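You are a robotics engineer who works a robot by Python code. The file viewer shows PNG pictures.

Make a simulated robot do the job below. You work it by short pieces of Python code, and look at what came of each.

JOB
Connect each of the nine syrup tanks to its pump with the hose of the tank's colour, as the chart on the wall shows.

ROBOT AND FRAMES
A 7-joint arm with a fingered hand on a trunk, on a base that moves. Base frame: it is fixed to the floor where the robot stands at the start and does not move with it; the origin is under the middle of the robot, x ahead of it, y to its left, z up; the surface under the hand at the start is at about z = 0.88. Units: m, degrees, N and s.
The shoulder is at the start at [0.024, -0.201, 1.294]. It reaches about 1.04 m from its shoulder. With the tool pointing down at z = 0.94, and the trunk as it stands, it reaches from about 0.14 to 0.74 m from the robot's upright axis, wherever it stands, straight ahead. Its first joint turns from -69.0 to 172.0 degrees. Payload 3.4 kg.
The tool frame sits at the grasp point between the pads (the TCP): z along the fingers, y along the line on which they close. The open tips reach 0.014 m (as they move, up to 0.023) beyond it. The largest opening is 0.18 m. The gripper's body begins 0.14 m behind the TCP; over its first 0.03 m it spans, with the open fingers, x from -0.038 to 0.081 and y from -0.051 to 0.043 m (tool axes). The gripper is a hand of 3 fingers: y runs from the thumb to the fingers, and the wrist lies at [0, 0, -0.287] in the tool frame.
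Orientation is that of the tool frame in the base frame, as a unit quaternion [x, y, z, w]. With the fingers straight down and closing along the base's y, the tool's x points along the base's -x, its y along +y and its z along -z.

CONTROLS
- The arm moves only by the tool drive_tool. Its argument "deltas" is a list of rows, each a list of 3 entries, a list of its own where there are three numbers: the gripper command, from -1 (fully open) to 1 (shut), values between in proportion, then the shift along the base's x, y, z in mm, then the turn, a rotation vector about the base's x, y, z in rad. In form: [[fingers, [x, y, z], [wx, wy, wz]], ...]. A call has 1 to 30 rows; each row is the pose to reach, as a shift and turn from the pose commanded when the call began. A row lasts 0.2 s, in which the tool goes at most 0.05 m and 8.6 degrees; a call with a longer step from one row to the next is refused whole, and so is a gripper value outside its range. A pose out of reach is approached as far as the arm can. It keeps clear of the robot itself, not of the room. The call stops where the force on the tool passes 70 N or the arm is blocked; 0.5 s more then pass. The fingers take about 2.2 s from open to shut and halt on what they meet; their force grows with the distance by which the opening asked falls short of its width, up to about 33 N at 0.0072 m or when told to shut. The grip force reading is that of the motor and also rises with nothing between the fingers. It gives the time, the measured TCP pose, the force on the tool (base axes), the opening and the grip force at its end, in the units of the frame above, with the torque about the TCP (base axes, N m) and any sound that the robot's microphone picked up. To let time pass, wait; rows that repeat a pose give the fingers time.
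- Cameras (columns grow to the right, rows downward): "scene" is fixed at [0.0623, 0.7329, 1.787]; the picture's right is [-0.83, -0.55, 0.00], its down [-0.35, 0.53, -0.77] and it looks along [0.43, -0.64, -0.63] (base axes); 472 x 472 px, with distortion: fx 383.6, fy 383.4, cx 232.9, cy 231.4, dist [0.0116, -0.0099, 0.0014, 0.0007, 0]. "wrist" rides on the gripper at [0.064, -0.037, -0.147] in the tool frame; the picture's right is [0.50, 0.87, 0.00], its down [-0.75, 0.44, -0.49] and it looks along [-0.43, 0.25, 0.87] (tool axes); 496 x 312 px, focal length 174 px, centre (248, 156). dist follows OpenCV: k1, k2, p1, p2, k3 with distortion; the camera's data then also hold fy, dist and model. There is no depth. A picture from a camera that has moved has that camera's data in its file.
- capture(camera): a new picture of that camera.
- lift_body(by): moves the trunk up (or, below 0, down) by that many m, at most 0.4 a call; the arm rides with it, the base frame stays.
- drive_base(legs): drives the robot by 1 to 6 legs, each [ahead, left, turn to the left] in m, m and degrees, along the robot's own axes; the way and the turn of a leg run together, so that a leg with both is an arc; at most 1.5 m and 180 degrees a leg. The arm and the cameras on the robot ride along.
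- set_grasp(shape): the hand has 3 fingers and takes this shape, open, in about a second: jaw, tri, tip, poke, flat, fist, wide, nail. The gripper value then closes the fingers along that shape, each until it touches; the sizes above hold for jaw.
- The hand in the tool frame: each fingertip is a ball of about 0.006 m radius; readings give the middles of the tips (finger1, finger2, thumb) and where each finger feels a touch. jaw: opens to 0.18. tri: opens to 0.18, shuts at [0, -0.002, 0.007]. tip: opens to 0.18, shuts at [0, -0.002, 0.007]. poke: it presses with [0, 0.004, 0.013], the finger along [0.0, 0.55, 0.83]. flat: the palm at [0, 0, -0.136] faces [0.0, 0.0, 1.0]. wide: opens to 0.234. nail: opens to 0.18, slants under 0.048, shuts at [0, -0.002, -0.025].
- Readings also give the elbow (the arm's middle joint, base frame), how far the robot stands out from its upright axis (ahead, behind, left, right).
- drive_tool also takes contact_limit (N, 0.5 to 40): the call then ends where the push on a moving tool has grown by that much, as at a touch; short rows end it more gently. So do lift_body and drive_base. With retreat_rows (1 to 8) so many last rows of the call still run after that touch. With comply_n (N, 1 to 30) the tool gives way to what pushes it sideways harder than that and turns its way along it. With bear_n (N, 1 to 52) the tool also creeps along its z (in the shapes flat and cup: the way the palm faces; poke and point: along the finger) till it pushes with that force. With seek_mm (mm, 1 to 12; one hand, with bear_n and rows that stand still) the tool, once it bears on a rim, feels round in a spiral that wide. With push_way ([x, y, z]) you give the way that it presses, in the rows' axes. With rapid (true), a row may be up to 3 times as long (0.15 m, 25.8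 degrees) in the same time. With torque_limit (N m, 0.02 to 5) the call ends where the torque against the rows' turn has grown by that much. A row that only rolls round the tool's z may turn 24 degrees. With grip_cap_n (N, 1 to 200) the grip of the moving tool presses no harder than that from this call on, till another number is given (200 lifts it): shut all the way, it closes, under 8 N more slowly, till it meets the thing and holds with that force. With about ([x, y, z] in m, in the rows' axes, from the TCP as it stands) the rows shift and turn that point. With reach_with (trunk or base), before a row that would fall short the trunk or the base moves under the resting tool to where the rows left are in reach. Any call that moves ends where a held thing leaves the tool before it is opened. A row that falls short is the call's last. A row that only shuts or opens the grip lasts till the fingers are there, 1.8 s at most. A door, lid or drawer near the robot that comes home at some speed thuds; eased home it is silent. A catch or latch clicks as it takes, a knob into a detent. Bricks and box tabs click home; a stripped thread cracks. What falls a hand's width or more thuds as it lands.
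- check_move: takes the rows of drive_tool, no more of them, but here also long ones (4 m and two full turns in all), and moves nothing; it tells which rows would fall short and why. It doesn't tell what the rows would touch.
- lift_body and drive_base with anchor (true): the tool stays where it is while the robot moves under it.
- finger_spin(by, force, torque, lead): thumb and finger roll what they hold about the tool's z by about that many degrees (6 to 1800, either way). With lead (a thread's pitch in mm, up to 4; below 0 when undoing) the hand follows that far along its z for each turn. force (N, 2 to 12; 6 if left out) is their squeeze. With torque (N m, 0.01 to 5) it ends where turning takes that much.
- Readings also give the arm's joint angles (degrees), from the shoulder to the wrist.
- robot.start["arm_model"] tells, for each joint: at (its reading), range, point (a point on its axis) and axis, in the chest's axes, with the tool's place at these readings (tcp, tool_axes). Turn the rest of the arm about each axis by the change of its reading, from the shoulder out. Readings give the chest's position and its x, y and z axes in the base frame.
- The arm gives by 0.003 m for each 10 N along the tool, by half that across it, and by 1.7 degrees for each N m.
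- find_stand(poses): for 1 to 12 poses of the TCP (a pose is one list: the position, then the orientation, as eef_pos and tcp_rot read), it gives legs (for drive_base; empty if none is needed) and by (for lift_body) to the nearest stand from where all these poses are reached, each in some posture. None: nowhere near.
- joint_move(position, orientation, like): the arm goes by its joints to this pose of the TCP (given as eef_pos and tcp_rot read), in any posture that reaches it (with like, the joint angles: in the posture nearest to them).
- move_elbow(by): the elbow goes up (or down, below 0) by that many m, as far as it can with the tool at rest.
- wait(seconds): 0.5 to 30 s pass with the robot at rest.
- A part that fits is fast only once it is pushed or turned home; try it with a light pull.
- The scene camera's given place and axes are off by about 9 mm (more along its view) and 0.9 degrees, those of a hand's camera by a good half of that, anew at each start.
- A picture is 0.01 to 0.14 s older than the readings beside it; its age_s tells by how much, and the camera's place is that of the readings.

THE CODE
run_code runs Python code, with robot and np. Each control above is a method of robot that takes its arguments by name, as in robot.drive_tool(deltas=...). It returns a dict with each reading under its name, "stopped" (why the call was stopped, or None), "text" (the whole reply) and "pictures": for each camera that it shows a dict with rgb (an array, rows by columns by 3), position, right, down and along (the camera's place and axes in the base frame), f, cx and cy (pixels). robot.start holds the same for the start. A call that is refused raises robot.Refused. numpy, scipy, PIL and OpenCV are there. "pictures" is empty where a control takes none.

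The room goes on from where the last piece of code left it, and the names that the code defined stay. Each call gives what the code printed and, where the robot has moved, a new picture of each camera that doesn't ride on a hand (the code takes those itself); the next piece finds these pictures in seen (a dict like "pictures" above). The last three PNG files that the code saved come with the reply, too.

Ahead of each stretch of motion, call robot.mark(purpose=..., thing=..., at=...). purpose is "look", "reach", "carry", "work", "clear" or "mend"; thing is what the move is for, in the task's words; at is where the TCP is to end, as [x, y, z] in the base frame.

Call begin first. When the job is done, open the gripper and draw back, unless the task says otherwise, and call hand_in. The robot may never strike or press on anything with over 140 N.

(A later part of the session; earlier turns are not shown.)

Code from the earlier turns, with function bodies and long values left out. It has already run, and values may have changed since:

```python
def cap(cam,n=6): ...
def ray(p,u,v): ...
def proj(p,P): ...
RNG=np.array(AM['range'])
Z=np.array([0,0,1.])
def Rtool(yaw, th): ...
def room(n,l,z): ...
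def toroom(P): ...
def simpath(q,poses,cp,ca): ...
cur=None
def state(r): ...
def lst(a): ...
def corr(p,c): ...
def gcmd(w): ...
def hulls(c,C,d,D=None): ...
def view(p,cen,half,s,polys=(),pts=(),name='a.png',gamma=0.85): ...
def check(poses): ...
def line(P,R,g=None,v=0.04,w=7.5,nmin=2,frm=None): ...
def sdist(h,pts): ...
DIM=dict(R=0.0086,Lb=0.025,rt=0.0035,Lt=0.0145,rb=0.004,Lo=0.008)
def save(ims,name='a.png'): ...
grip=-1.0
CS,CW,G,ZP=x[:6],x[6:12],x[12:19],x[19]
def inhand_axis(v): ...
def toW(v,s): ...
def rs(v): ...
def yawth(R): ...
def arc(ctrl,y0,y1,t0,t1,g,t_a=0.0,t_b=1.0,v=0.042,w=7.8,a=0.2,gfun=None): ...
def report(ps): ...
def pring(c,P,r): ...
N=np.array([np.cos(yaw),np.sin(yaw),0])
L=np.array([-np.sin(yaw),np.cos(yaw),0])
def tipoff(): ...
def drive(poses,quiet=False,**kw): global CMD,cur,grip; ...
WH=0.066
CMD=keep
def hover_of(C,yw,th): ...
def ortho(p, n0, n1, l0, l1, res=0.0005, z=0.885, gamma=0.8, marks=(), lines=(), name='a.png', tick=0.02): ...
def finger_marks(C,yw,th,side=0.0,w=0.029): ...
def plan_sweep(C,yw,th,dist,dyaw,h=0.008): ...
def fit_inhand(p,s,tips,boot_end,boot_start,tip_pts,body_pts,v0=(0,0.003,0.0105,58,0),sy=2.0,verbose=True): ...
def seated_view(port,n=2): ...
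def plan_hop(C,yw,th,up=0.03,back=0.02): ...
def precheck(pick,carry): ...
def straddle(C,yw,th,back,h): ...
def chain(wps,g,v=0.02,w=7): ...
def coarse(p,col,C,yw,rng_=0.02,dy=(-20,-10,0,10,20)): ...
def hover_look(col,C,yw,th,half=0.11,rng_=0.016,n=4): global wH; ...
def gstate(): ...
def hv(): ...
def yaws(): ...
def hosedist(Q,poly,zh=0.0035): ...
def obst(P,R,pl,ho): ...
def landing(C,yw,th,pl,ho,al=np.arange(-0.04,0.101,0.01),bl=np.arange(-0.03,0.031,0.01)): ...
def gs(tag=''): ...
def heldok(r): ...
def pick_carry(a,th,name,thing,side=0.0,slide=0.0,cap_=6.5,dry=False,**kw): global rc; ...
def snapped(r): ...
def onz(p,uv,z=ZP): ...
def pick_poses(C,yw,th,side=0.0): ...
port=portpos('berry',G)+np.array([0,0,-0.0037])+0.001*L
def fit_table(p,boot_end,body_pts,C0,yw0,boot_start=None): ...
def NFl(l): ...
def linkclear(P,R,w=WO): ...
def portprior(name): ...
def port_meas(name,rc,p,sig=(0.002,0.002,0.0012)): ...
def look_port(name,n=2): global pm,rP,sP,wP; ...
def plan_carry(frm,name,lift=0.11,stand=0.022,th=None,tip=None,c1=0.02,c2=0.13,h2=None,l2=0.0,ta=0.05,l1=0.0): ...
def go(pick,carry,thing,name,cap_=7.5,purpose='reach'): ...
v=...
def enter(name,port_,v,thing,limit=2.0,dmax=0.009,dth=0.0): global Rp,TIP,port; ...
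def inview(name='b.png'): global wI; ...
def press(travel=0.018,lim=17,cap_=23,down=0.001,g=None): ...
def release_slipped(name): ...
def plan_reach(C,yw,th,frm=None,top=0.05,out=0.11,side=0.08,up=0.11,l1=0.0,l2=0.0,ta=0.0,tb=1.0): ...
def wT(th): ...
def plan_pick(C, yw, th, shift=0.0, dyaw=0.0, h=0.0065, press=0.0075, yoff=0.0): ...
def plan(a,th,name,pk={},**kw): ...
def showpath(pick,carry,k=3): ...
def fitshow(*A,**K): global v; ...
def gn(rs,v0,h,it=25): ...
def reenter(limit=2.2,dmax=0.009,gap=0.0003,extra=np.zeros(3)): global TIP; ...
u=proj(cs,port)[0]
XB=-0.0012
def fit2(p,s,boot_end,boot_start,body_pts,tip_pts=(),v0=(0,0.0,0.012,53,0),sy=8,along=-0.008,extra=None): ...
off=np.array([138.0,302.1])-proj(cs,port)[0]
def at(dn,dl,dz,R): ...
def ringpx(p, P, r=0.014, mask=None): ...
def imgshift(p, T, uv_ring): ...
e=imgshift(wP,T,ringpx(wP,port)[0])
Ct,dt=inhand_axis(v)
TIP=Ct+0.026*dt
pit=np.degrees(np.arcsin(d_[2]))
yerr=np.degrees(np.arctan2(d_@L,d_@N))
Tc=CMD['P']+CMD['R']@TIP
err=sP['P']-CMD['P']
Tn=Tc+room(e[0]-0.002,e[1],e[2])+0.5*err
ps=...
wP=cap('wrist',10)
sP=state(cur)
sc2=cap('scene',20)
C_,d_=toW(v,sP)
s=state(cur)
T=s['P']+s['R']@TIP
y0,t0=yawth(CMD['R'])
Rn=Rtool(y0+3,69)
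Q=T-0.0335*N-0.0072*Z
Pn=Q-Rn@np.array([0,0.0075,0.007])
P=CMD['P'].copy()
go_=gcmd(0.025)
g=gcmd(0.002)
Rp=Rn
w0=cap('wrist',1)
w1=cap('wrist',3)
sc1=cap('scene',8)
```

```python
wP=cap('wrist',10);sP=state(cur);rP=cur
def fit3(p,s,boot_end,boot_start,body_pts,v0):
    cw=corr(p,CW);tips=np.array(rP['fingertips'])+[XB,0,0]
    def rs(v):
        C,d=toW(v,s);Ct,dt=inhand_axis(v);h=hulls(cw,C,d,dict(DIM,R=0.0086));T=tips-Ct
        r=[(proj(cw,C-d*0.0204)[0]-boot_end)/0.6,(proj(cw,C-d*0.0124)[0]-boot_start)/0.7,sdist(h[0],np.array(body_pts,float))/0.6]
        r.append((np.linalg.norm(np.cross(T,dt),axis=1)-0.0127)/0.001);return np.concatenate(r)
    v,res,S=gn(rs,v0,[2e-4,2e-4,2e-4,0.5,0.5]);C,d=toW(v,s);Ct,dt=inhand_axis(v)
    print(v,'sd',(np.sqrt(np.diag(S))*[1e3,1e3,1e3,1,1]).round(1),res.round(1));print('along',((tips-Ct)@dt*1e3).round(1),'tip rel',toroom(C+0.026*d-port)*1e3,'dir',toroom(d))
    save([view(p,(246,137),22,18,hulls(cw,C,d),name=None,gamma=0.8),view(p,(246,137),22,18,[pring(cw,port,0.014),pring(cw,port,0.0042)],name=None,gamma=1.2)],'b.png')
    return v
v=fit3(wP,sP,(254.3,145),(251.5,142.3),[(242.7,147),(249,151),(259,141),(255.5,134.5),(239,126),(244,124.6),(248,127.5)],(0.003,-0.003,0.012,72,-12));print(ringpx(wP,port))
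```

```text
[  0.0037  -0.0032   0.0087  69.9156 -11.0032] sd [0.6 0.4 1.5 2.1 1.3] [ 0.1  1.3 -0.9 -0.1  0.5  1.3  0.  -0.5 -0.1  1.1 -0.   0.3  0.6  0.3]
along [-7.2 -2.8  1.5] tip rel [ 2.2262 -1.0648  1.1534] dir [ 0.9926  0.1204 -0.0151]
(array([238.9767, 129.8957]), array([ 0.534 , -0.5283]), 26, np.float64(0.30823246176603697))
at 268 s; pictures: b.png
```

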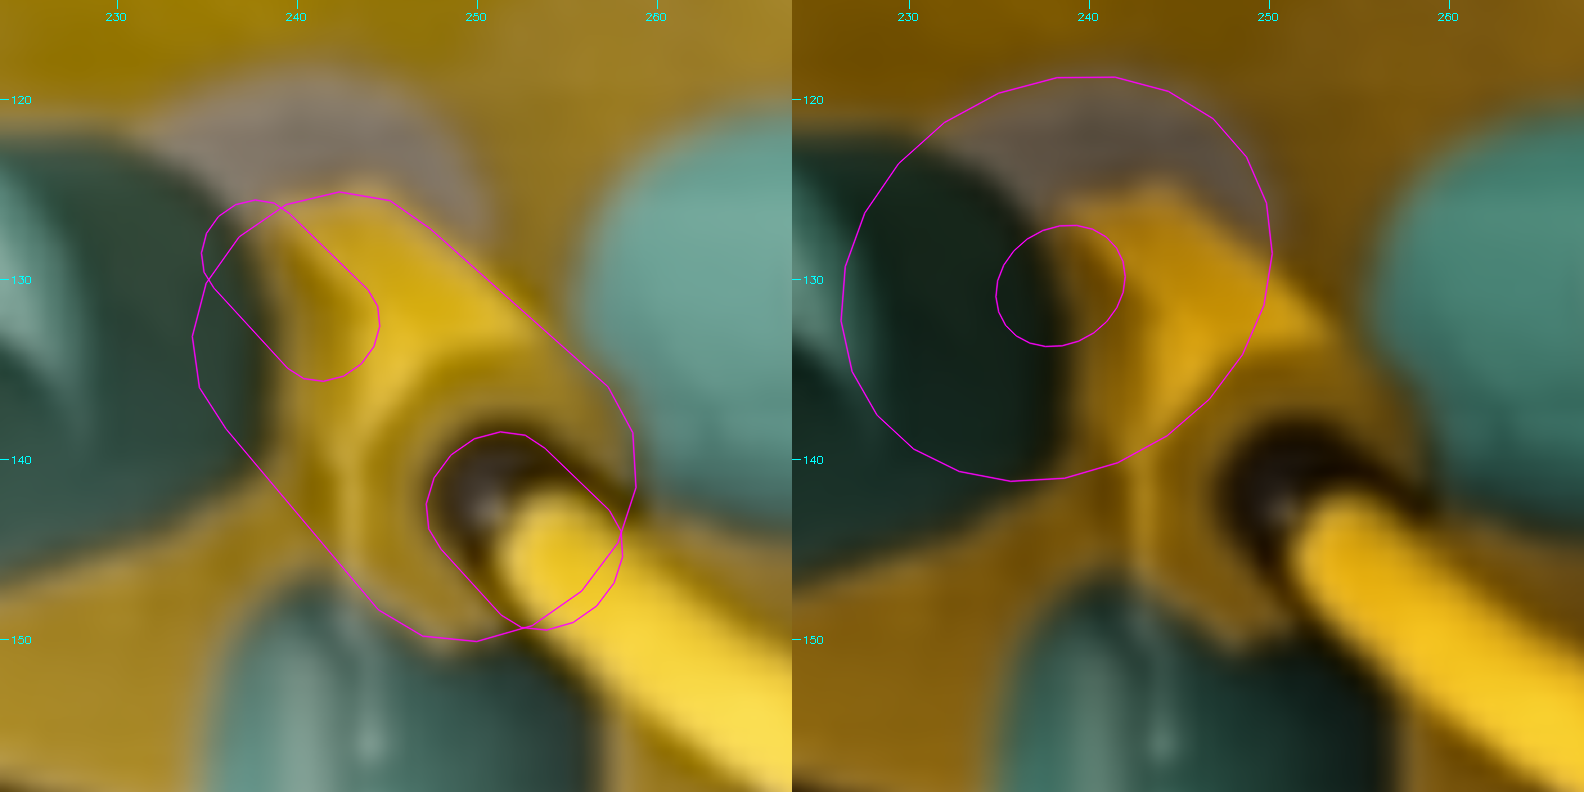

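```python
Ct,dt=inhand_axis(v);TIP=Ct+0.026*dt;Tc=CMD['P']+CMD['R']@TIP;y0,t0=yawth(CMD['R'])
ps=[(Tc+dn*N-Rtool(y0-6.5*t,t0+0.5*t)@TIP,Rtool(y0-6.5*t,t0+0.5*t),grip) for dn,t in((0.001,0.4),(0.002,0.8),(0.004,1),(0.006,1),(0.008,1))];Rp=ps[-1][1]
r=drive(ps,grip_cap_n=14);print(tipoff());gs('in')
if -toroom(np.array(r['ft_force']))[0]<8.5 and not snapped(r):
    r=press(travel=0.013,lim=16,cap_=24,down=0.0)
w1=cap('wrist',3);sc1=cap('scene',8)
save([view(w1,(246,139),22,18,name=None,gamma=0.8),view(sc1,u+[6,3],18,22,name=None,gamma=0.8)],'c.png')
```

```text
t=269.8 room [0.6791 0.1808 0.9427] err [-5.   1.6  0.6] F [-6.6  2.2  2.8] w 0.0174 gf 13.9 q [  63   32 -117   96   -4  -95  -49] elb [ 0.42 -0.09  1.22]  
      touch [[0.0109, 0.006, 0.0049], [-0.0003, 0.0009, 0.0061], [0.0021, -0.0099, 0.0069]] tips [[0.0131, 0.0093, 0.0069], [-0.0042, 0.0028, 0.0057], [-0.0001, -0.0133, 0.0054]]
[ 5.8 -0.2  2.1]
   in F y 6.0 halfx 8.7  T y -13.3  dy 19.3 dz -0.9 gf 13.9 touch [True, True, True]  W [0.9315 0.9381 0.9533]
t=271.4 room [0.6942 0.1849 0.9426] err [-2.9  5.8  0.5] F [-4.2  7.5  1.6] w 0.0064 gf 24.2 q [  63   32 -117   94   -4  -93  -49] elb [ 0.42 -0.09  1.22]  
      touch [None, None, [0.0001, -0.0057, 0.0071]] tips [[0.0001, 0.0069, 0.0055], [-0.0032, 0.0009, 0.0049], [0.0, -0.0075, 0.0059]]
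pressed [21.  4.  2.]
   pressed F y 3.9 halfx 1.7  T y -7.5  dy 11.4 dz 0.7 gf 24.2 touch [False, False, True]  W [0.9342 0.9401 0.9476]
at 272 s; pictures: scene, c.png
```

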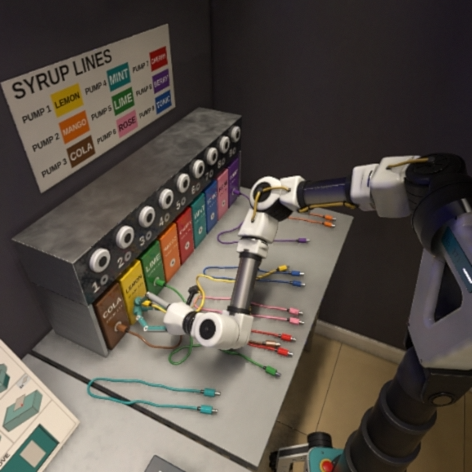

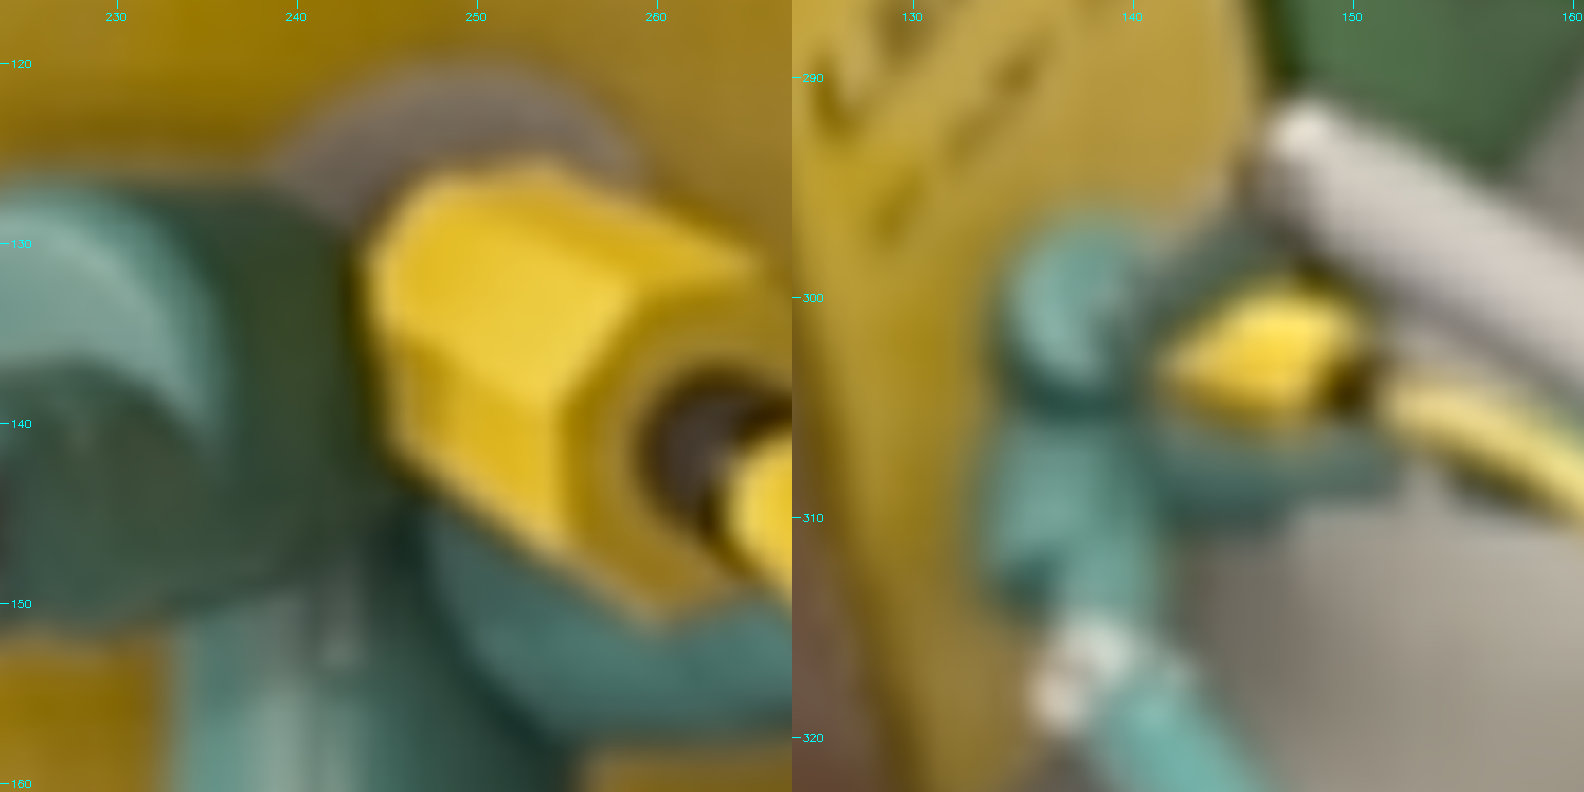

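```python
P=CMD['P'].copy();g=gcmd(0.04)
robot.mark(purpose='mend',thing='yellow hose plug',at=lst(P-0.012*N))
r=drive([(P-0.003*N-0.002*Z,Rp,gcmd(0.02)),(P-0.007*N-0.002*Z-0.002*L,Rp,g),(P-0.013*N-0.002*Z-0.004*L,Rp,g)]);gs('open')
w1=cap('wrist',6);sc1=cap('scene',8)
save([view(w1,(248,137),26,15,name=None,gamma=0.8),view(sc1,u+[6,3],26,15,name=None,gamma=0.8)],'c.png')
```

```text
t=272.8 room [0.6829 0.1752 0.9401] err [-1.2  0.1  0. ] F [-2.8 -0.4 -0.4] w 0.0442 gf 0.0 q [  62   33 -117   95   -4  -94  -49] elb [ 0.42 -0.09  1.22]  
      touch [None, None, [-0.0037, -0.0325, 0.014]] tips [[0.0227, 0.0132, 0.0068], [-0.0235, 0.0128, 0.0073], [-0.0003, -0.0311, 0.0069]]
   open F y 13.0 halfx 23.1  T y -31.1  dy 44.1 dz -0.2 gf 0.0 touch [False, False, True]  W [0.9252 0.9257 0.9668]
at 273 s; pictures: scene, c.png
```

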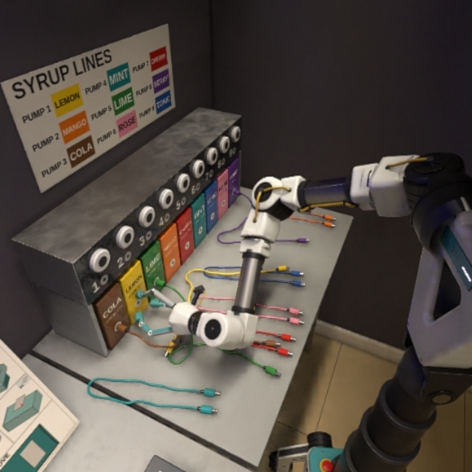

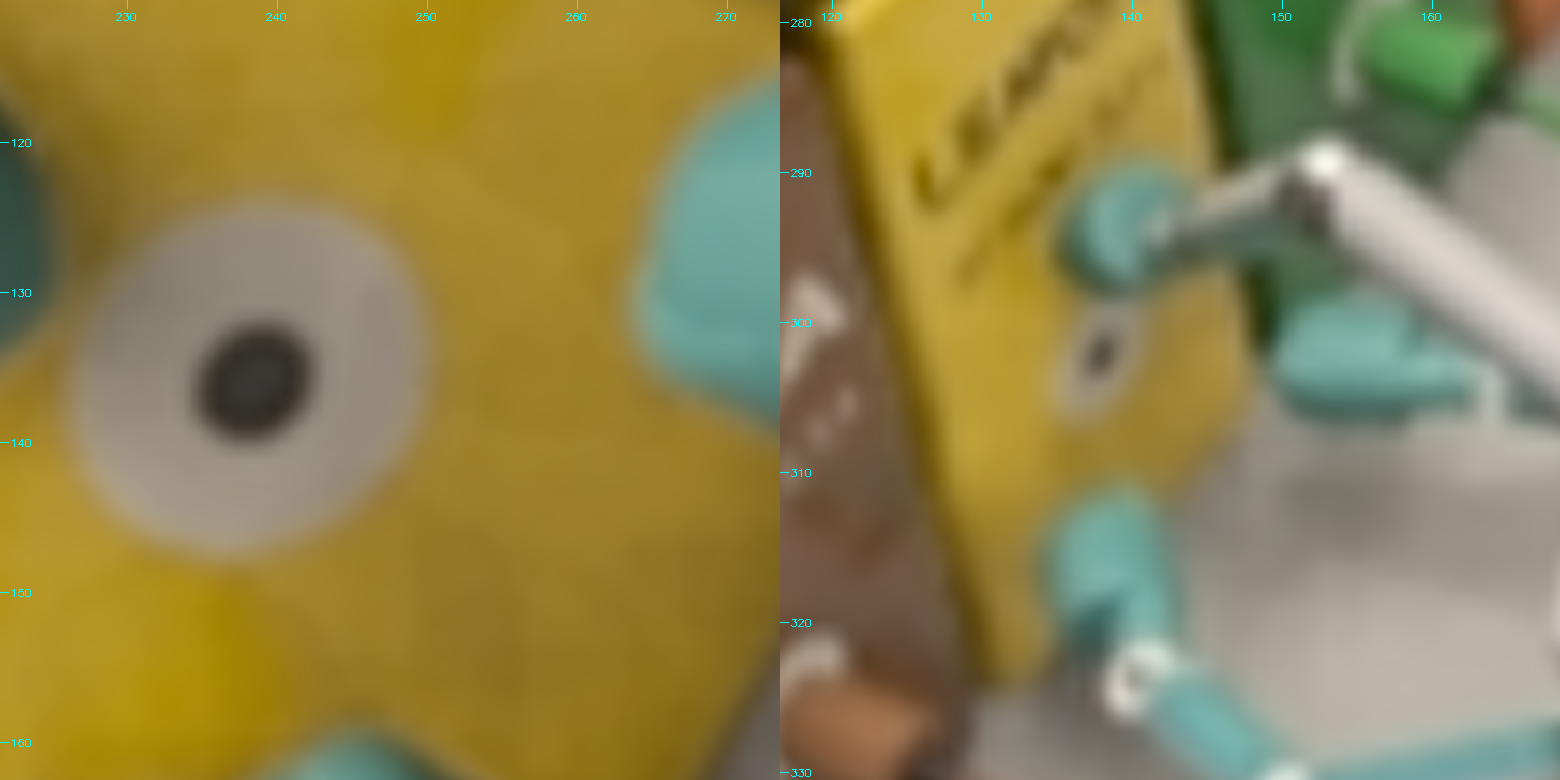

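```python
P=CMD['P'].copy();y0,t0=yawth(CMD['R']);E=room(0.585,0.17,1.02)
robot.mark(purpose='mend',thing='yellow hose plug',at=lst(E))
ps=arc([P,P-0.04*N+0.01*Z,E-0.03*Z,E],y0,385,t0,40,gcmd(WH),v=0.03,w=8,gfun=lambda t:grip if t<0.2 else gcmd(WH));report(ps)
r=drive(ps)
w1=cap('wrist',8);sc=cap('scene',8)
view(w1,(280,200),150,4,name='a.png',gamma=0.7)
o=ortho(w1,0.42,0.72,0.0,0.38,res=0.0005,name='b.png',gamma=0.7);ortho(sc,0.26,0.72,-0.45,0.42,res=0.0007,name='c.png');
```

```text
rows 7 clear rack 0.045 table 0.050 | every row is in reach
t=275.0 room [0.5845 0.1697 1.02  ] err [-0.5 -0.3  0. ] F [-0.2  0.2  0.4] w 0.0643 gf 0.1 q [  81   57 -116  132   20  -72  -79] elb [ 0.4  -0.23  1.34]
at 275 s; pictures: scene, a.png, b.png, c.png
```

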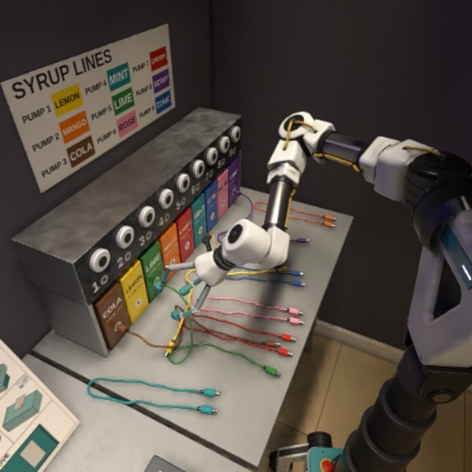

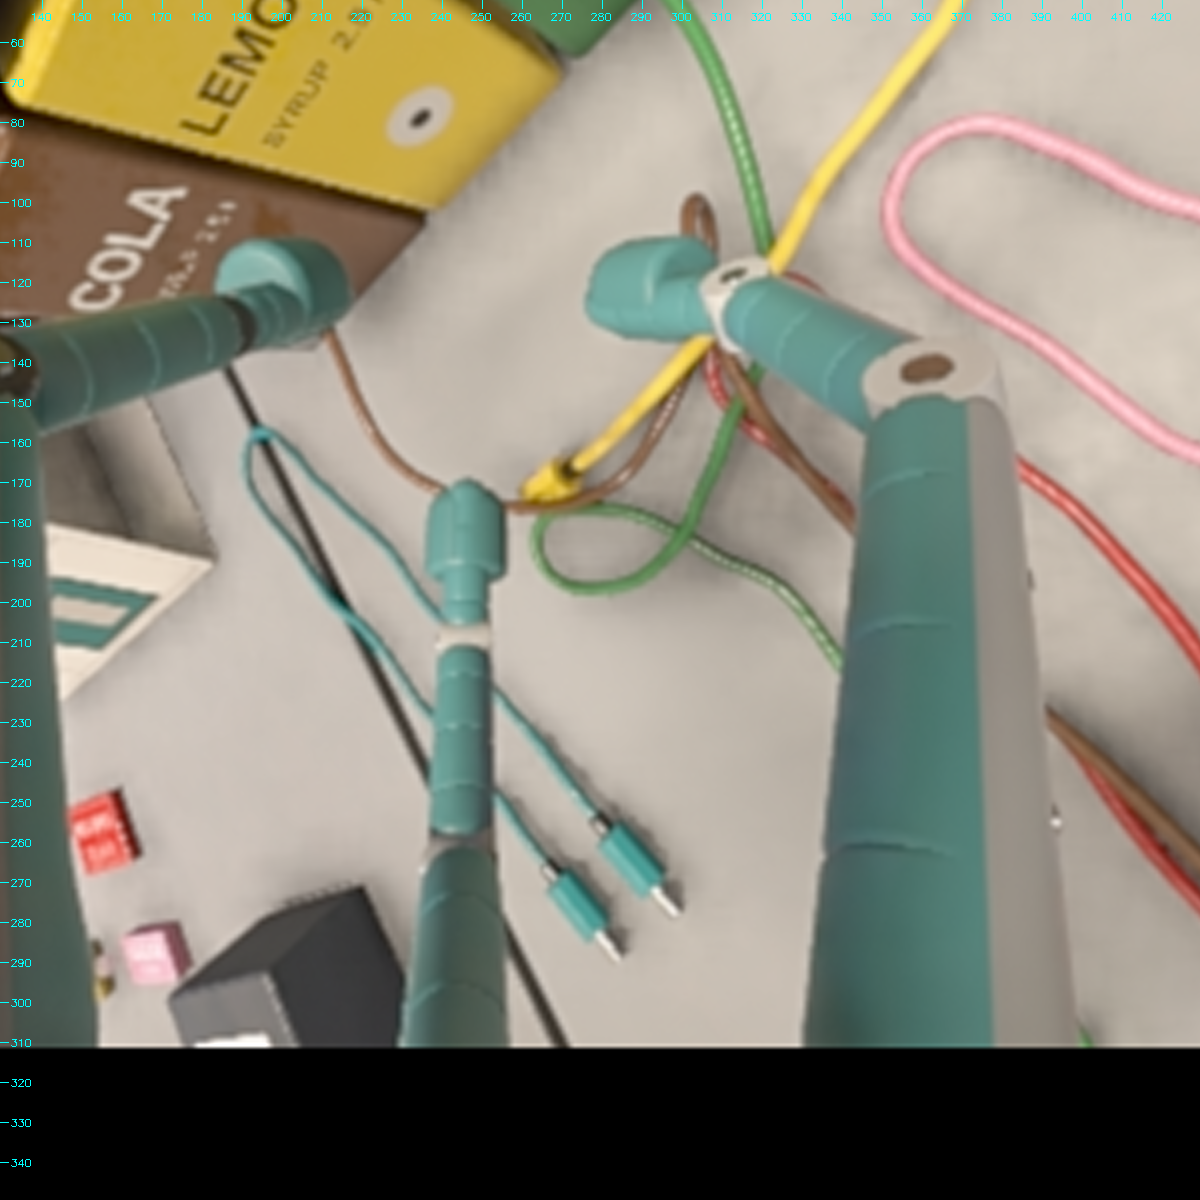

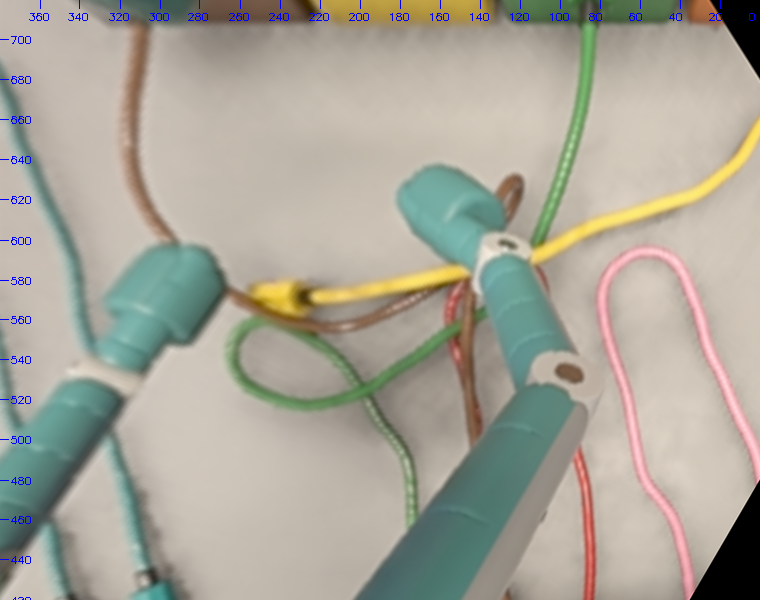

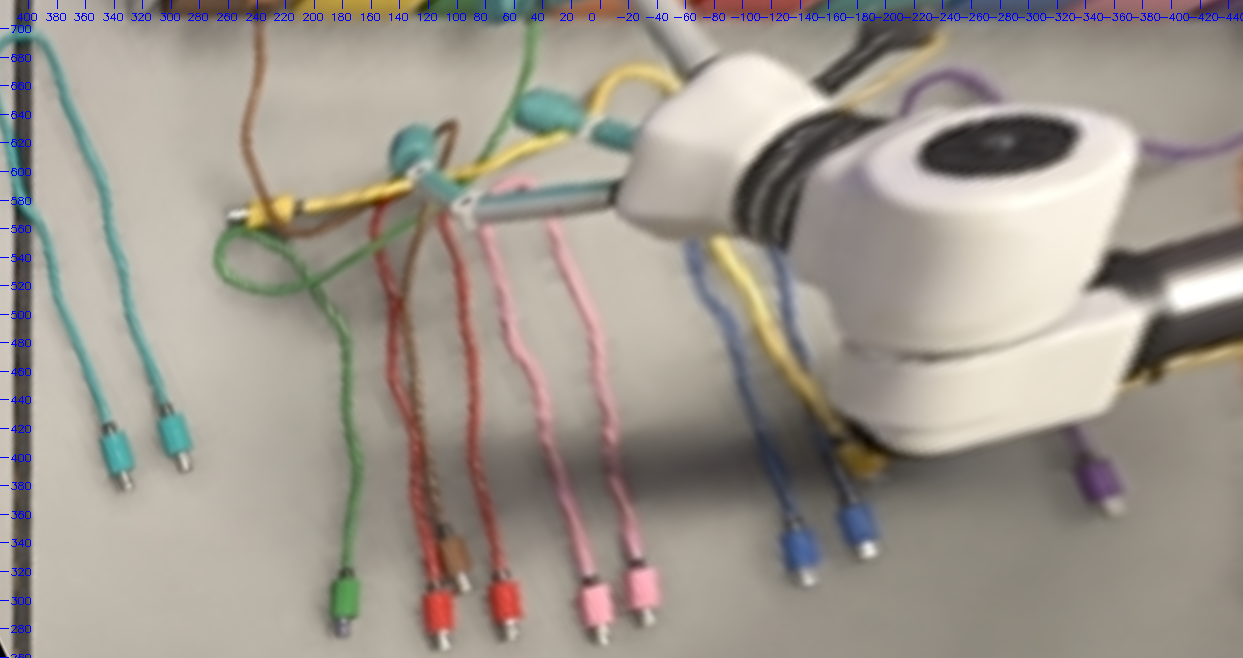

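```python
w1=cap('wrist',16);sc=cap('scene',24)
save([view(w1,(267,170),18,22,name=None,gamma=0.9),view(sc,(171,349),18,22,name=None,gamma=0.9)],'b.png')
save([view(w1,(300,140),60,7,name=None,gamma=0.9),view(sc,(185,320),60,7,name=None,gamma=0.9)],'c.png')
```

```text
at 275 s; pictures: b.png, c.png
```

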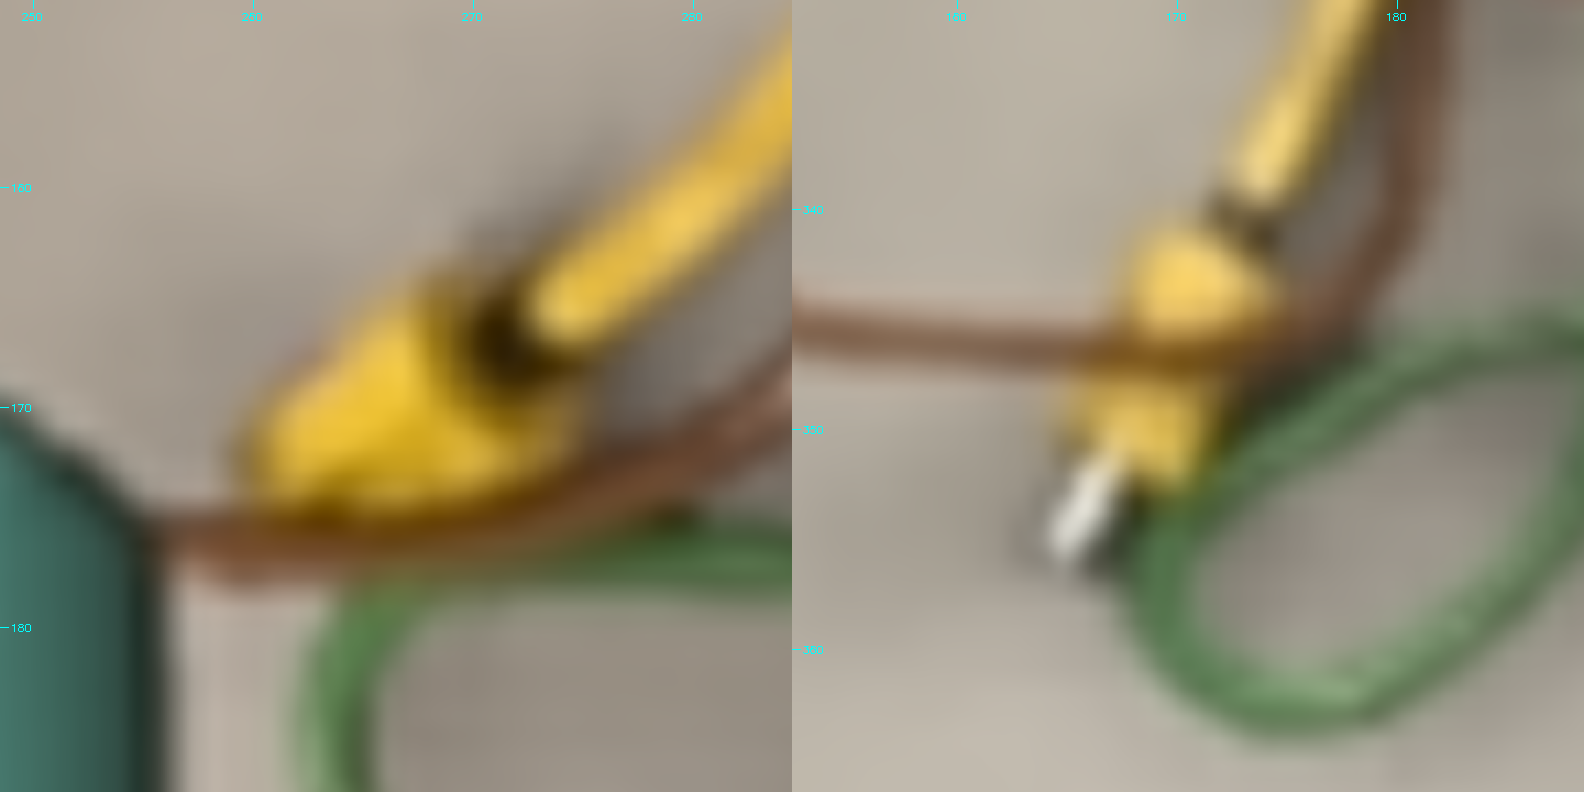

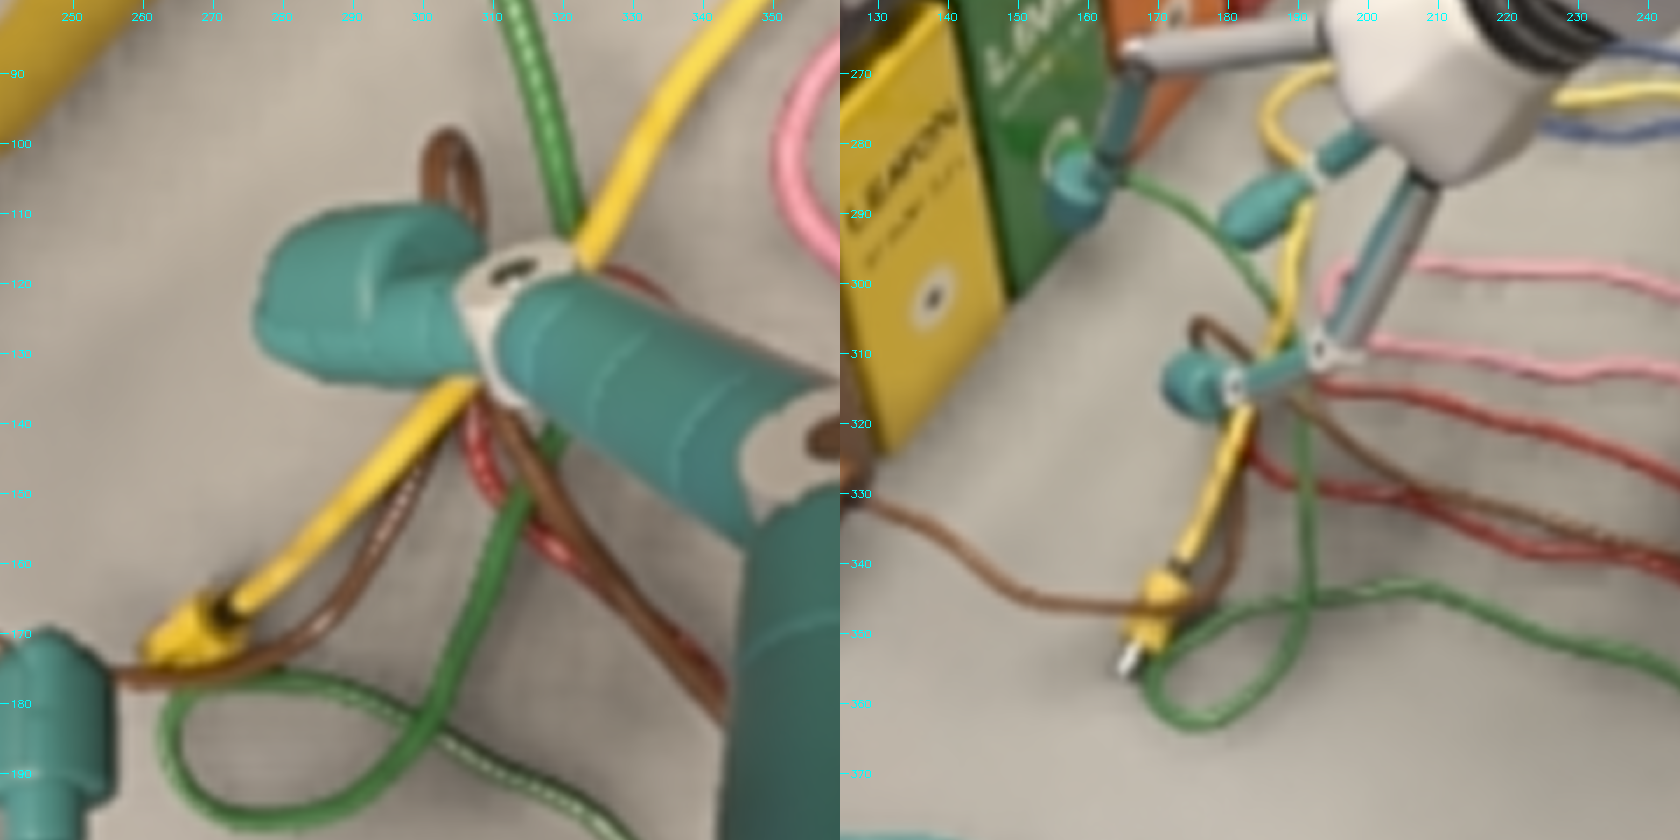

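```python
def dense(pl,step=0.25):
    pl=np.array(pl,float);s=np.r_[0,np.cumsum(np.linalg.norm(np.diff(pl,axis=0),axis=1))];t=np.arange(0,s[-1],step);return np.c_[np.interp(t,s,pl[:,0]),np.interp(t,s,pl[:,1])]
def tricurve(pw,ptsw,ps_,pls,zr=(0.88,0.97)):
    cw=corr(pw,CW);cs=corr(ps_,CS);D=dense(pls);out=[]
    for uv in ptsw:
        o,d=ray(cw,*uv);zs=np.arange(*zr,0.0005);X=o+np.outer((zs-o[2])/d[2],d);q=proj(cs,X)+off
        dist=np.linalg.norm(q[:,None]-D[None],axis=2).min(1);k=dist.argmin();out.append(X[k]);print(uv,toroom(X[k]).round(4),round(dist[k],2),'width',np.ptp(zs[dist<0.6]).round(4) if (dist<0.6).any() else None)
    return np.array(out)
print('yellow');Y=tricurve(w1,[(271.5,167.3),(275,165.5),(283,158),(295,144.5),(305,135.5),(325,114),(333,96),(346,82),(367,52)],sc,[(170,346),(173,340.7),(174.5,337),(178,329),(182,319),(186.5,309),(189,302),(190,292),(186,282),(187,272)])
print('brown');B_=tricurve(w1,[(258,176),(268,175.5),(280,171.5),(290,160),(298,145),(303,100),(316,143),(330,163)],sc,[(150,345),(160,346.3),(170,346.5),(177,345),(181,338),(181,328),(180,315),(175,306),(180,307),(188,315),(200,325),(215,332)])
print('green');G_=tricurve(w1,[(305,65),(313,82),(320,105),(319,142),(308,165),(300,184),(280,197),(264,186),(280,176.5)],sc,[(165,286),(175,290),(183,298),(188,307),(191,320),(191,335),(191,346),(187,357),(177,363),(169,357),(174,350),(185,346)])
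```

```text
yellow
(271.5, 167.3) [0.571  0.2249 0.8915] 0.03 width 0.0145
(275, 165.5) [0.5686 0.2113 0.904 ] 0.01 width 0.026
(283, 158) [0.5704 0.1897 0.911 ] 0.04 width 0.029
(295, 144.5) [0.5773 0.1635 0.9085] 0.03 width 0.033
(305, 135.5) [0.5778 0.142  0.919 ] 0.04 width 0.0245
(325, 114) [0.5847 0.1065 0.923 ] 0.01 width 0.0555
(333, 96) [0.589  0.0878 0.9535] 0.04 width 0.0135
(346, 82) [0.605 0.068 0.906] 0.04 width 0.046
(367, 52) [0.626  0.0293 0.88  ] 1.18 width None
brown
(258, 176) [0.5694 0.2468 0.9085] 0.13 width 0.0025
(268, 175.5) [0.5617 0.2346 0.8995] 0.09 width 0.0715
(280, 171.5) [0.5576 0.2182 0.8855] 0.03 width 0.053
(290, 160) [0.5633 0.1864 0.8995] 0.02 width 0.0705
(298, 145) [0.569  0.1501 0.943 ] 0.02 width 0.0635
(303, 100) [0.6237 0.1198 0.904 ] 0.07 width 0.0065
(316, 143) [0.5621 0.1377 0.9105] 0.04 width 0.0045
(330, 163) [0.5297 0.1409 0.8955] 0.06 width 0.005
green
(305, 65) [0.6443 0.0906 0.9385] 0.04 width 0.005
(313, 82) [0.623  0.0951 0.9335] 0.01 width 0.0055
(320, 105) [0.5976 0.1049 0.9235] 0.04 width 0.0065
(319, 142) [0.562  0.1358 0.9   ] 0.04 width 0.013
(308, 165) [0.5427 0.1675 0.8985] 0.02 width 0.03
(300, 184) [0.5235 0.2017 0.8805] 0.2 width 0.0115
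(280, 197) [0.5204 0.2459 0.882 ] 0.07 width 0.0035
(264, 186) [0.551  0.2608 0.886 ] 0.04 width 0.0195
(280, 176.5) [0.5506 0.2249 0.882 ] 0.09 width 0.0035
at 275 s; pictures: none, as the robot has not moved
```

```python
def yawth(R,ref=None):
    f=np.cross(Z,R[:,0]);yw=np.degrees(np.arctan2(f[1],f[0]));lo=YLO if ref is None else ref-180;yw=(yw-lo)%360+lo
    return yw,np.degrees(np.arccos(-R[2,2]))
YLO=130
Cy=room(0.571,0.236,0.891);ywy=463
H,Rh=hover_of(Cy,ywy,45);H=H+0.02*Z;A=CMD['P'];y0,t0=yawth(CMD['R'])
ps=arc([A,A+0.01*L,H+0.03*Z,H],y0,ywy,t0,45,gcmd(WH),w=8.4,a=0.15);report(ps)
print(check(ps+line(*pick_poses(Cy,ywy,45),frm=dict(P=H,R=Rh))))
s=state(cur);out=simpath(s['q'],[(P,R) for P,R,g in ps],s['cp'],s['ca']);print([q.round(0) for q,e in out[::4]+out[-1:]],RNG)
```

```text
rows 11 clear rack 0.040 table 0.067 | would fall short: row 10, 11 (row 10: joint 3, 7 at its end (1 is at the shoulder); short by 0.009 m and 10.0 degrees; another posture of the arm reaches the last pose; with reach_with the robot looks for a place from which the rows are in reach)
would fall short: row 10, 11, 12, 13, 14 (row 10: joint 3, 7 at its end (1 is at the shoulder); short by 0.009 m and 10.0 degrees; another posture of the arm reaches the last pose; with reach_with the robot looks for a place from which the rows are in reach)
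fingertips at the last pose, as now bent (base frame): [[0.565, 0.311, 0.881], [0.5, 0.296, 0.881], [0.523, 0.344, 0.922]]
[array([  93.,   38., -106.,   89.,  105.,  -84., -124.]), array([  89.,   34., -102.,   91.,   95.,  -87., -148.]), array([  87.,   32., -105.,   95.,   87.,  -83., -172.]), array([  90.,   31., -111.,   97.,   87.,  -78., -172.])] [[ -66.  170.]
 [ -23.  147.]
 [-147.  147.]
 [   2.  144.]
 [-164.  164.]
 [-115.  115.]
 [-172.  172.]]
at 275 s; pictures: scene
```

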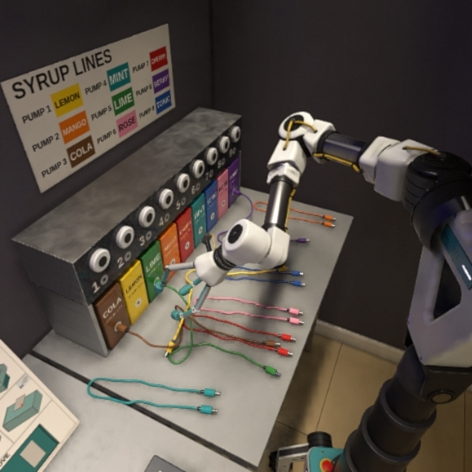

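```python
for th_ in(30,38,45,55):
    for y_ in(450,457,463):
        H,Rh=hover_of(Cy,y_,th_);H=H+0.02*Z
        ps=arc([A,A+0.01*L,H+0.03*Z,H],y0,y_,t0,th_,gcmd(WH),w=8.4,a=0.15)
        t=check(ps+line(*pick_poses(Cy,y_,th_),frm=dict(P=H,R=Rh)));print(th_,y_,t.split('\nfingertips')[0][:150])
```

```text
30 450 every row is in reach
30 457 would fall short: row 10, 11, 12, 13, 14 (row 10: joint 3, 7 at its end (1 is at the shoulder); short by 0.003 m and 3.0 degrees; another posture of t
30 463 would fall short: row 10, 11, 12, 13, 14, 15 (row 10: joint 3, 7 at its end (1 is at the shoulder); short by 0.004 m and 4.0 degrees; another posture 
38 450 every row is in reach
38 457 would fall short: row 10, 11, 12, 13, 14 (row 10: joint 3, 7 at its end (1 is at the shoulder); short by 0.004 m and 4.0 degrees; another posture of t
38 463 would fall short: row 10, 11, 12, 13, 14 (row 10: joint 3, 7 at its end (1 is at the shoulder); short by 0.009 m and 10.0 degrees; another posture of 
45 450 every row is in reach
45 457 every row is in reach
45 463 would fall short: row 10, 11, 12, 13, 14 (row 10: joint 3, 7 at its end (1 is at the shoulder); short by 0.009 m and 10.0 degrees; another posture of 
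55 450 every row is in reach
55 457 every row is in reach
55 463 every row is in reach
at 275 s; pictures: scene
```

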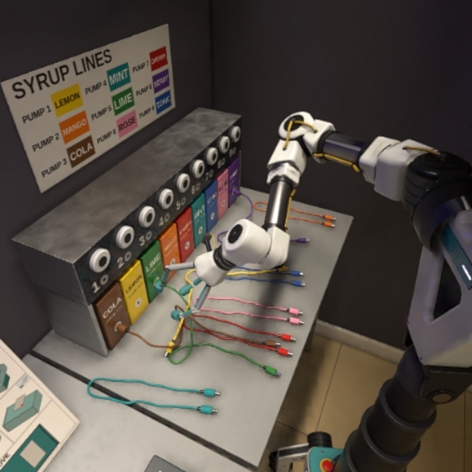

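```python
H,Rh=hover_of(Cy,456,45);H=H+0.02*Z
ps=arc([A,A+0.01*L,H+0.03*Z,H],y0,456,t0,45,gcmd(WH),w=8.4,a=0.15);report(ps)
robot.mark(purpose='mend',thing='yellow hose plug',at=lst(H))
r=drive(ps)
wH=cap('wrist',10)
save([view(wH,(262,138),36,12,name=None,gamma=0.7),view(wH,(280,170),108,4,name=None,gamma=0.7)],'b.png')
```

```text
rows 10 clear rack 0.052 table 0.067 | every row is in reach
t=278.1 room [0.5694 0.2152 0.9604] err [-0.6 -0.2  0.7] F [ 0.1 -0.  -0.4] w 0.0643 gf 0.0 q [ 100   55 -147  102    7   14 -116] elb [ 0.41 -0.22  1.4 ]
at 278 s; pictures: scene, b.png
```

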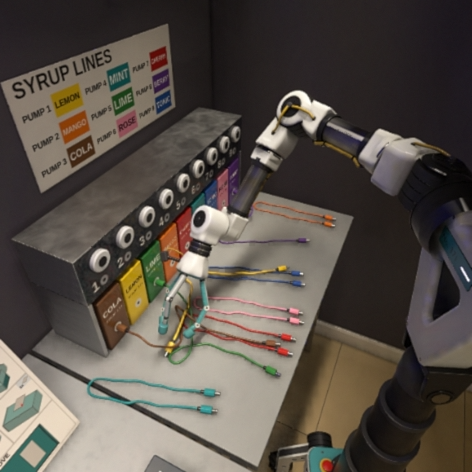

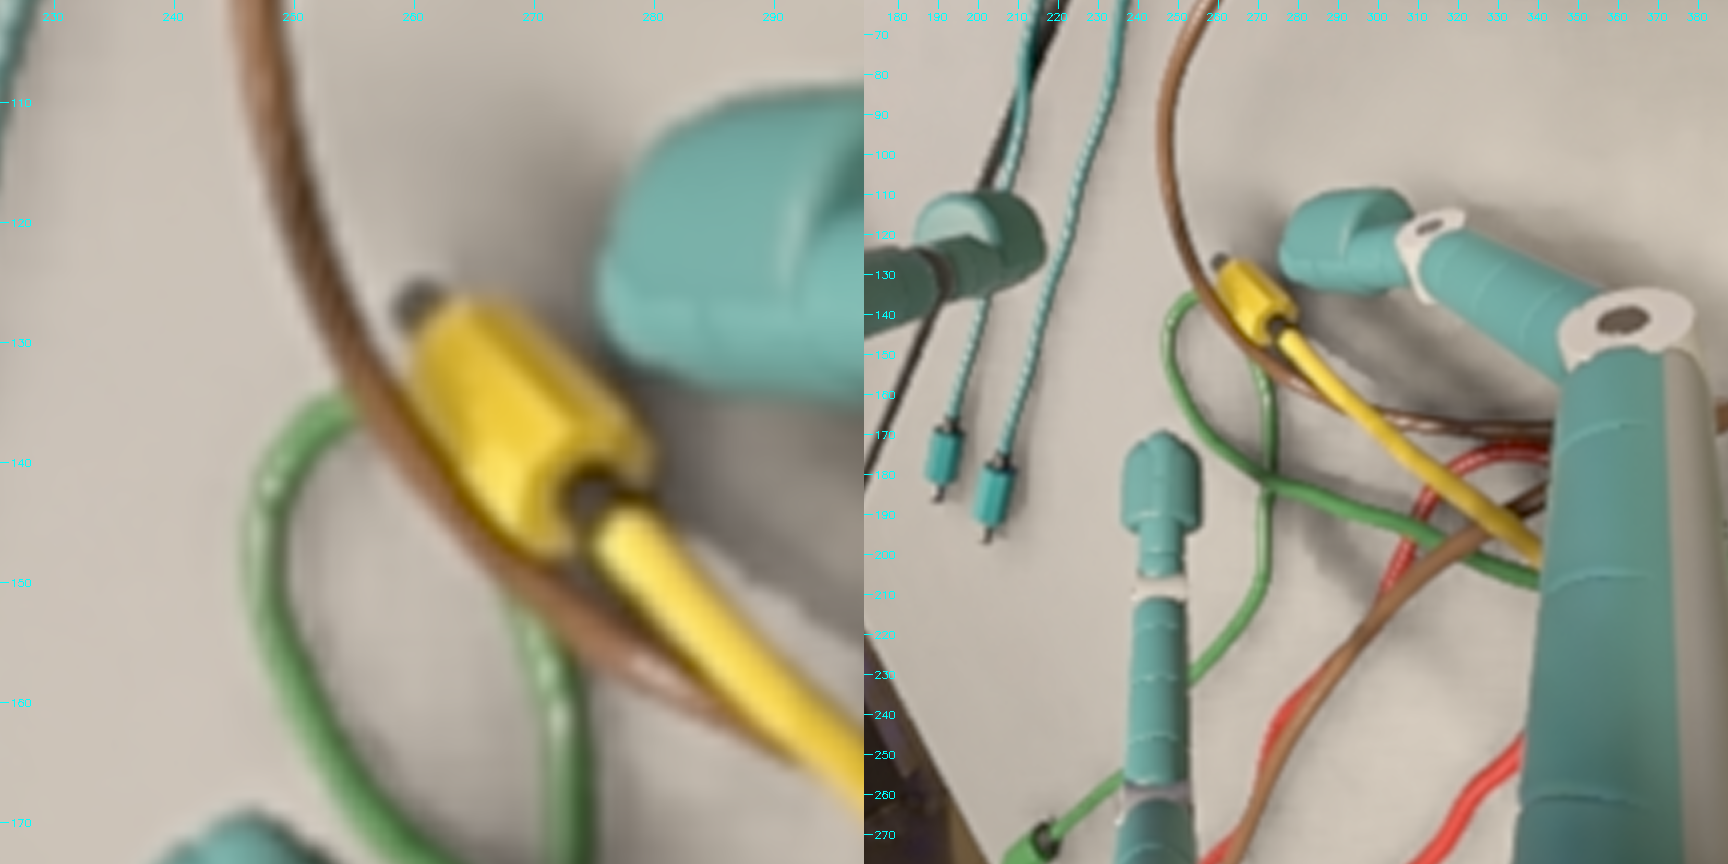

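```python
c1=corr(w1,CW);c2=corr(wH,CW);cs=corr(sc,CS)
def ax(v): return v[:3],np.array([np.cos(np.radians(v[3]))*np.cos(np.radians(v[4])),np.sin(np.radians(v[3]))*np.cos(np.radians(v[4])),np.sin(np.radians(v[4]))])
def rs(v):
    C,d=ax(v);D=dict(DIM,R=0.0086);h1=hulls(c1,C,d,D);h2=hulls(c2,C,d,D)
    return np.r_[(proj(c2,C-0.0204*d)[0]-(276.8,145.8))/0.7,(proj(c2,C-0.0124*d)[0]-(274.2,142.7))/0.7,sdist(h2[0],np.array([(265,125.7),(272,130.5),(280,139.5),(271,148),(259.8,134)]))/0.6,sdist(h2[1],np.array([(260.5,124.5),(258,127.5)]))/0.7,
      (proj(c1,C-0.0204*d)[0]-(273.7,166))/1.2,sdist(h1[0],np.array([(259.5,172),(263,168),(268.5,163.5),(275,171)]))/1.2,
      (proj(cs,C-0.0164*d)[0]+off-(173,340.7))/0.7,(proj(cs,C+0.02*d)[0]+off-(165.8,354))/0.7,
      (min(C[2]+0.0124*d[2]-0.008*np.sqrt(1-d[2]**2),C[2]+0.026*d[2]-0.0035)-0.8803)/0.001]
vy,res,S=gn(rs,np.r_[Cy,100,-15],[2e-4,2e-4,2e-4,0.5,0.5]);print(toroom(vy[:3]),vy[3:],res.round(1),np.sqrt(np.diag(S)))
Cy,dy_=ax(vy)
def tri2(pw,ptsw,c_b,pls,o_=0,zr=(0.88,0.97)):
    cw=corr(pw,CW);D=dense(pls);out=[]
    for uv in ptsw:
        o,d=ray(cw,*uv);zs=np.arange(*zr,0.0005);X=o+np.outer((zs-o[2])/d[2],d);q=proj(c_b,X)+o_
        dist=np.linalg.norm(q[:,None]-D[None],axis=2).min(1);k=dist.argmin();out.append(X[k]);print(uv,toroom(X[k]).round(4),round(dist[k],2),'width',np.ptp(zs[dist<0.6]).round(4) if (dist<0.6).any() else None)
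    return np.array(out)
bw=[(247,102),(249.5,117),(254,129),(260,141),(268,150),(277,157),(292,163.5),(315,168)]
print('brown/scene');B_=tri2(wH,bw,cs,[(130,333),(140,338),(150,345),(160,346.3),(170,346.5),(177,345),(181,338),(181,328),(180,315),(175,306)],off)
print('brown/w1');tri2(wH,bw,c1,[(212,135),(220,153),(230,167),(240,172.5),(258,176),(268,175.5),(280,171.5),(290,160),(298,145),(301,130)]);
print('yellow/w1');tri2(wH,[(285,155),(297,168),(315,184),(335,197)],c1,[(271.5,167.3),(275,165.5),(283,158),(295,144.5),(305,135.5),(325,114)]);
view(wH,(266,138),26,16,hulls(c2,Cy,dy_),name='b.png',gamma=0.8);
```

```text
[0.5689 0.2354 0.8924] [ 97.1204 -17.1257] [ 0.5  0.1 -0.4 -0.8  1.4 -0.7  0.4  1.  -0.7  0.1  0.7  0.6  0.5  0.1  0.4  0.7 -0.4 -0.   0.7  0.3 -0.6  0.8] [0.0004 0.0005 0.0008 1.5209 1.9107]
brown/scene
(247, 102) [0.5943 0.2682 0.9265] 0.05 width 0.002
(249.5, 117) [0.5801 0.2593 0.9195] 0.12 width 0.002
(254, 129) [0.5697 0.2495 0.912 ] 0.15 width 0.0025
(260, 141) [0.5601 0.2373 0.904 ] 0.12 width 0.0025
(268, 150) [0.5548 0.2249 0.895 ] 0.05 width 0.0025
(277, 157) [0.5552 0.2097 0.893 ] 0.08 width 0.004
(292, 163.5) [0.5627 0.1884 0.895 ] 0.05 width 0.014
(315, 168) [0.5912 0.1554 0.9485] 0.04 width 0.064
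brown/w1
(247, 102) [0.5951 0.2653 0.93  ] 0.05 width 0.0065
(249.5, 117) [0.582  0.2545 0.926 ] 0.01 width 0.005
(254, 129) [0.5719 0.2452 0.9185] 0.08 width 0.005
(260, 141) [0.5631 0.2328 0.912 ] 0.04 width 0.004
(268, 150) [0.5587 0.2201 0.905 ] 0.11 width 0.004
(277, 157) [0.5577 0.2071 0.8995] 0.13 width 0.0035
(292, 163.5) [0.5633 0.1878 0.897 ] 0.06 width 0.0035
(315, 168) [0.5761 0.1649 0.894 ] 0.01 width 0.004
yellow/w1
(285, 155) [0.5698 0.1966 0.9095] 0.11 width 0.0035
(297, 168) [0.5718 0.1736 0.9215] 0.11 width 0.003
(315, 184) [0.5747 0.1495 0.9305] 0.08 width 0.0025
(335, 197) [0.5778 0.1306 0.9305] 0.06 width 0.0025
at 278 s; pictures: b.png
```

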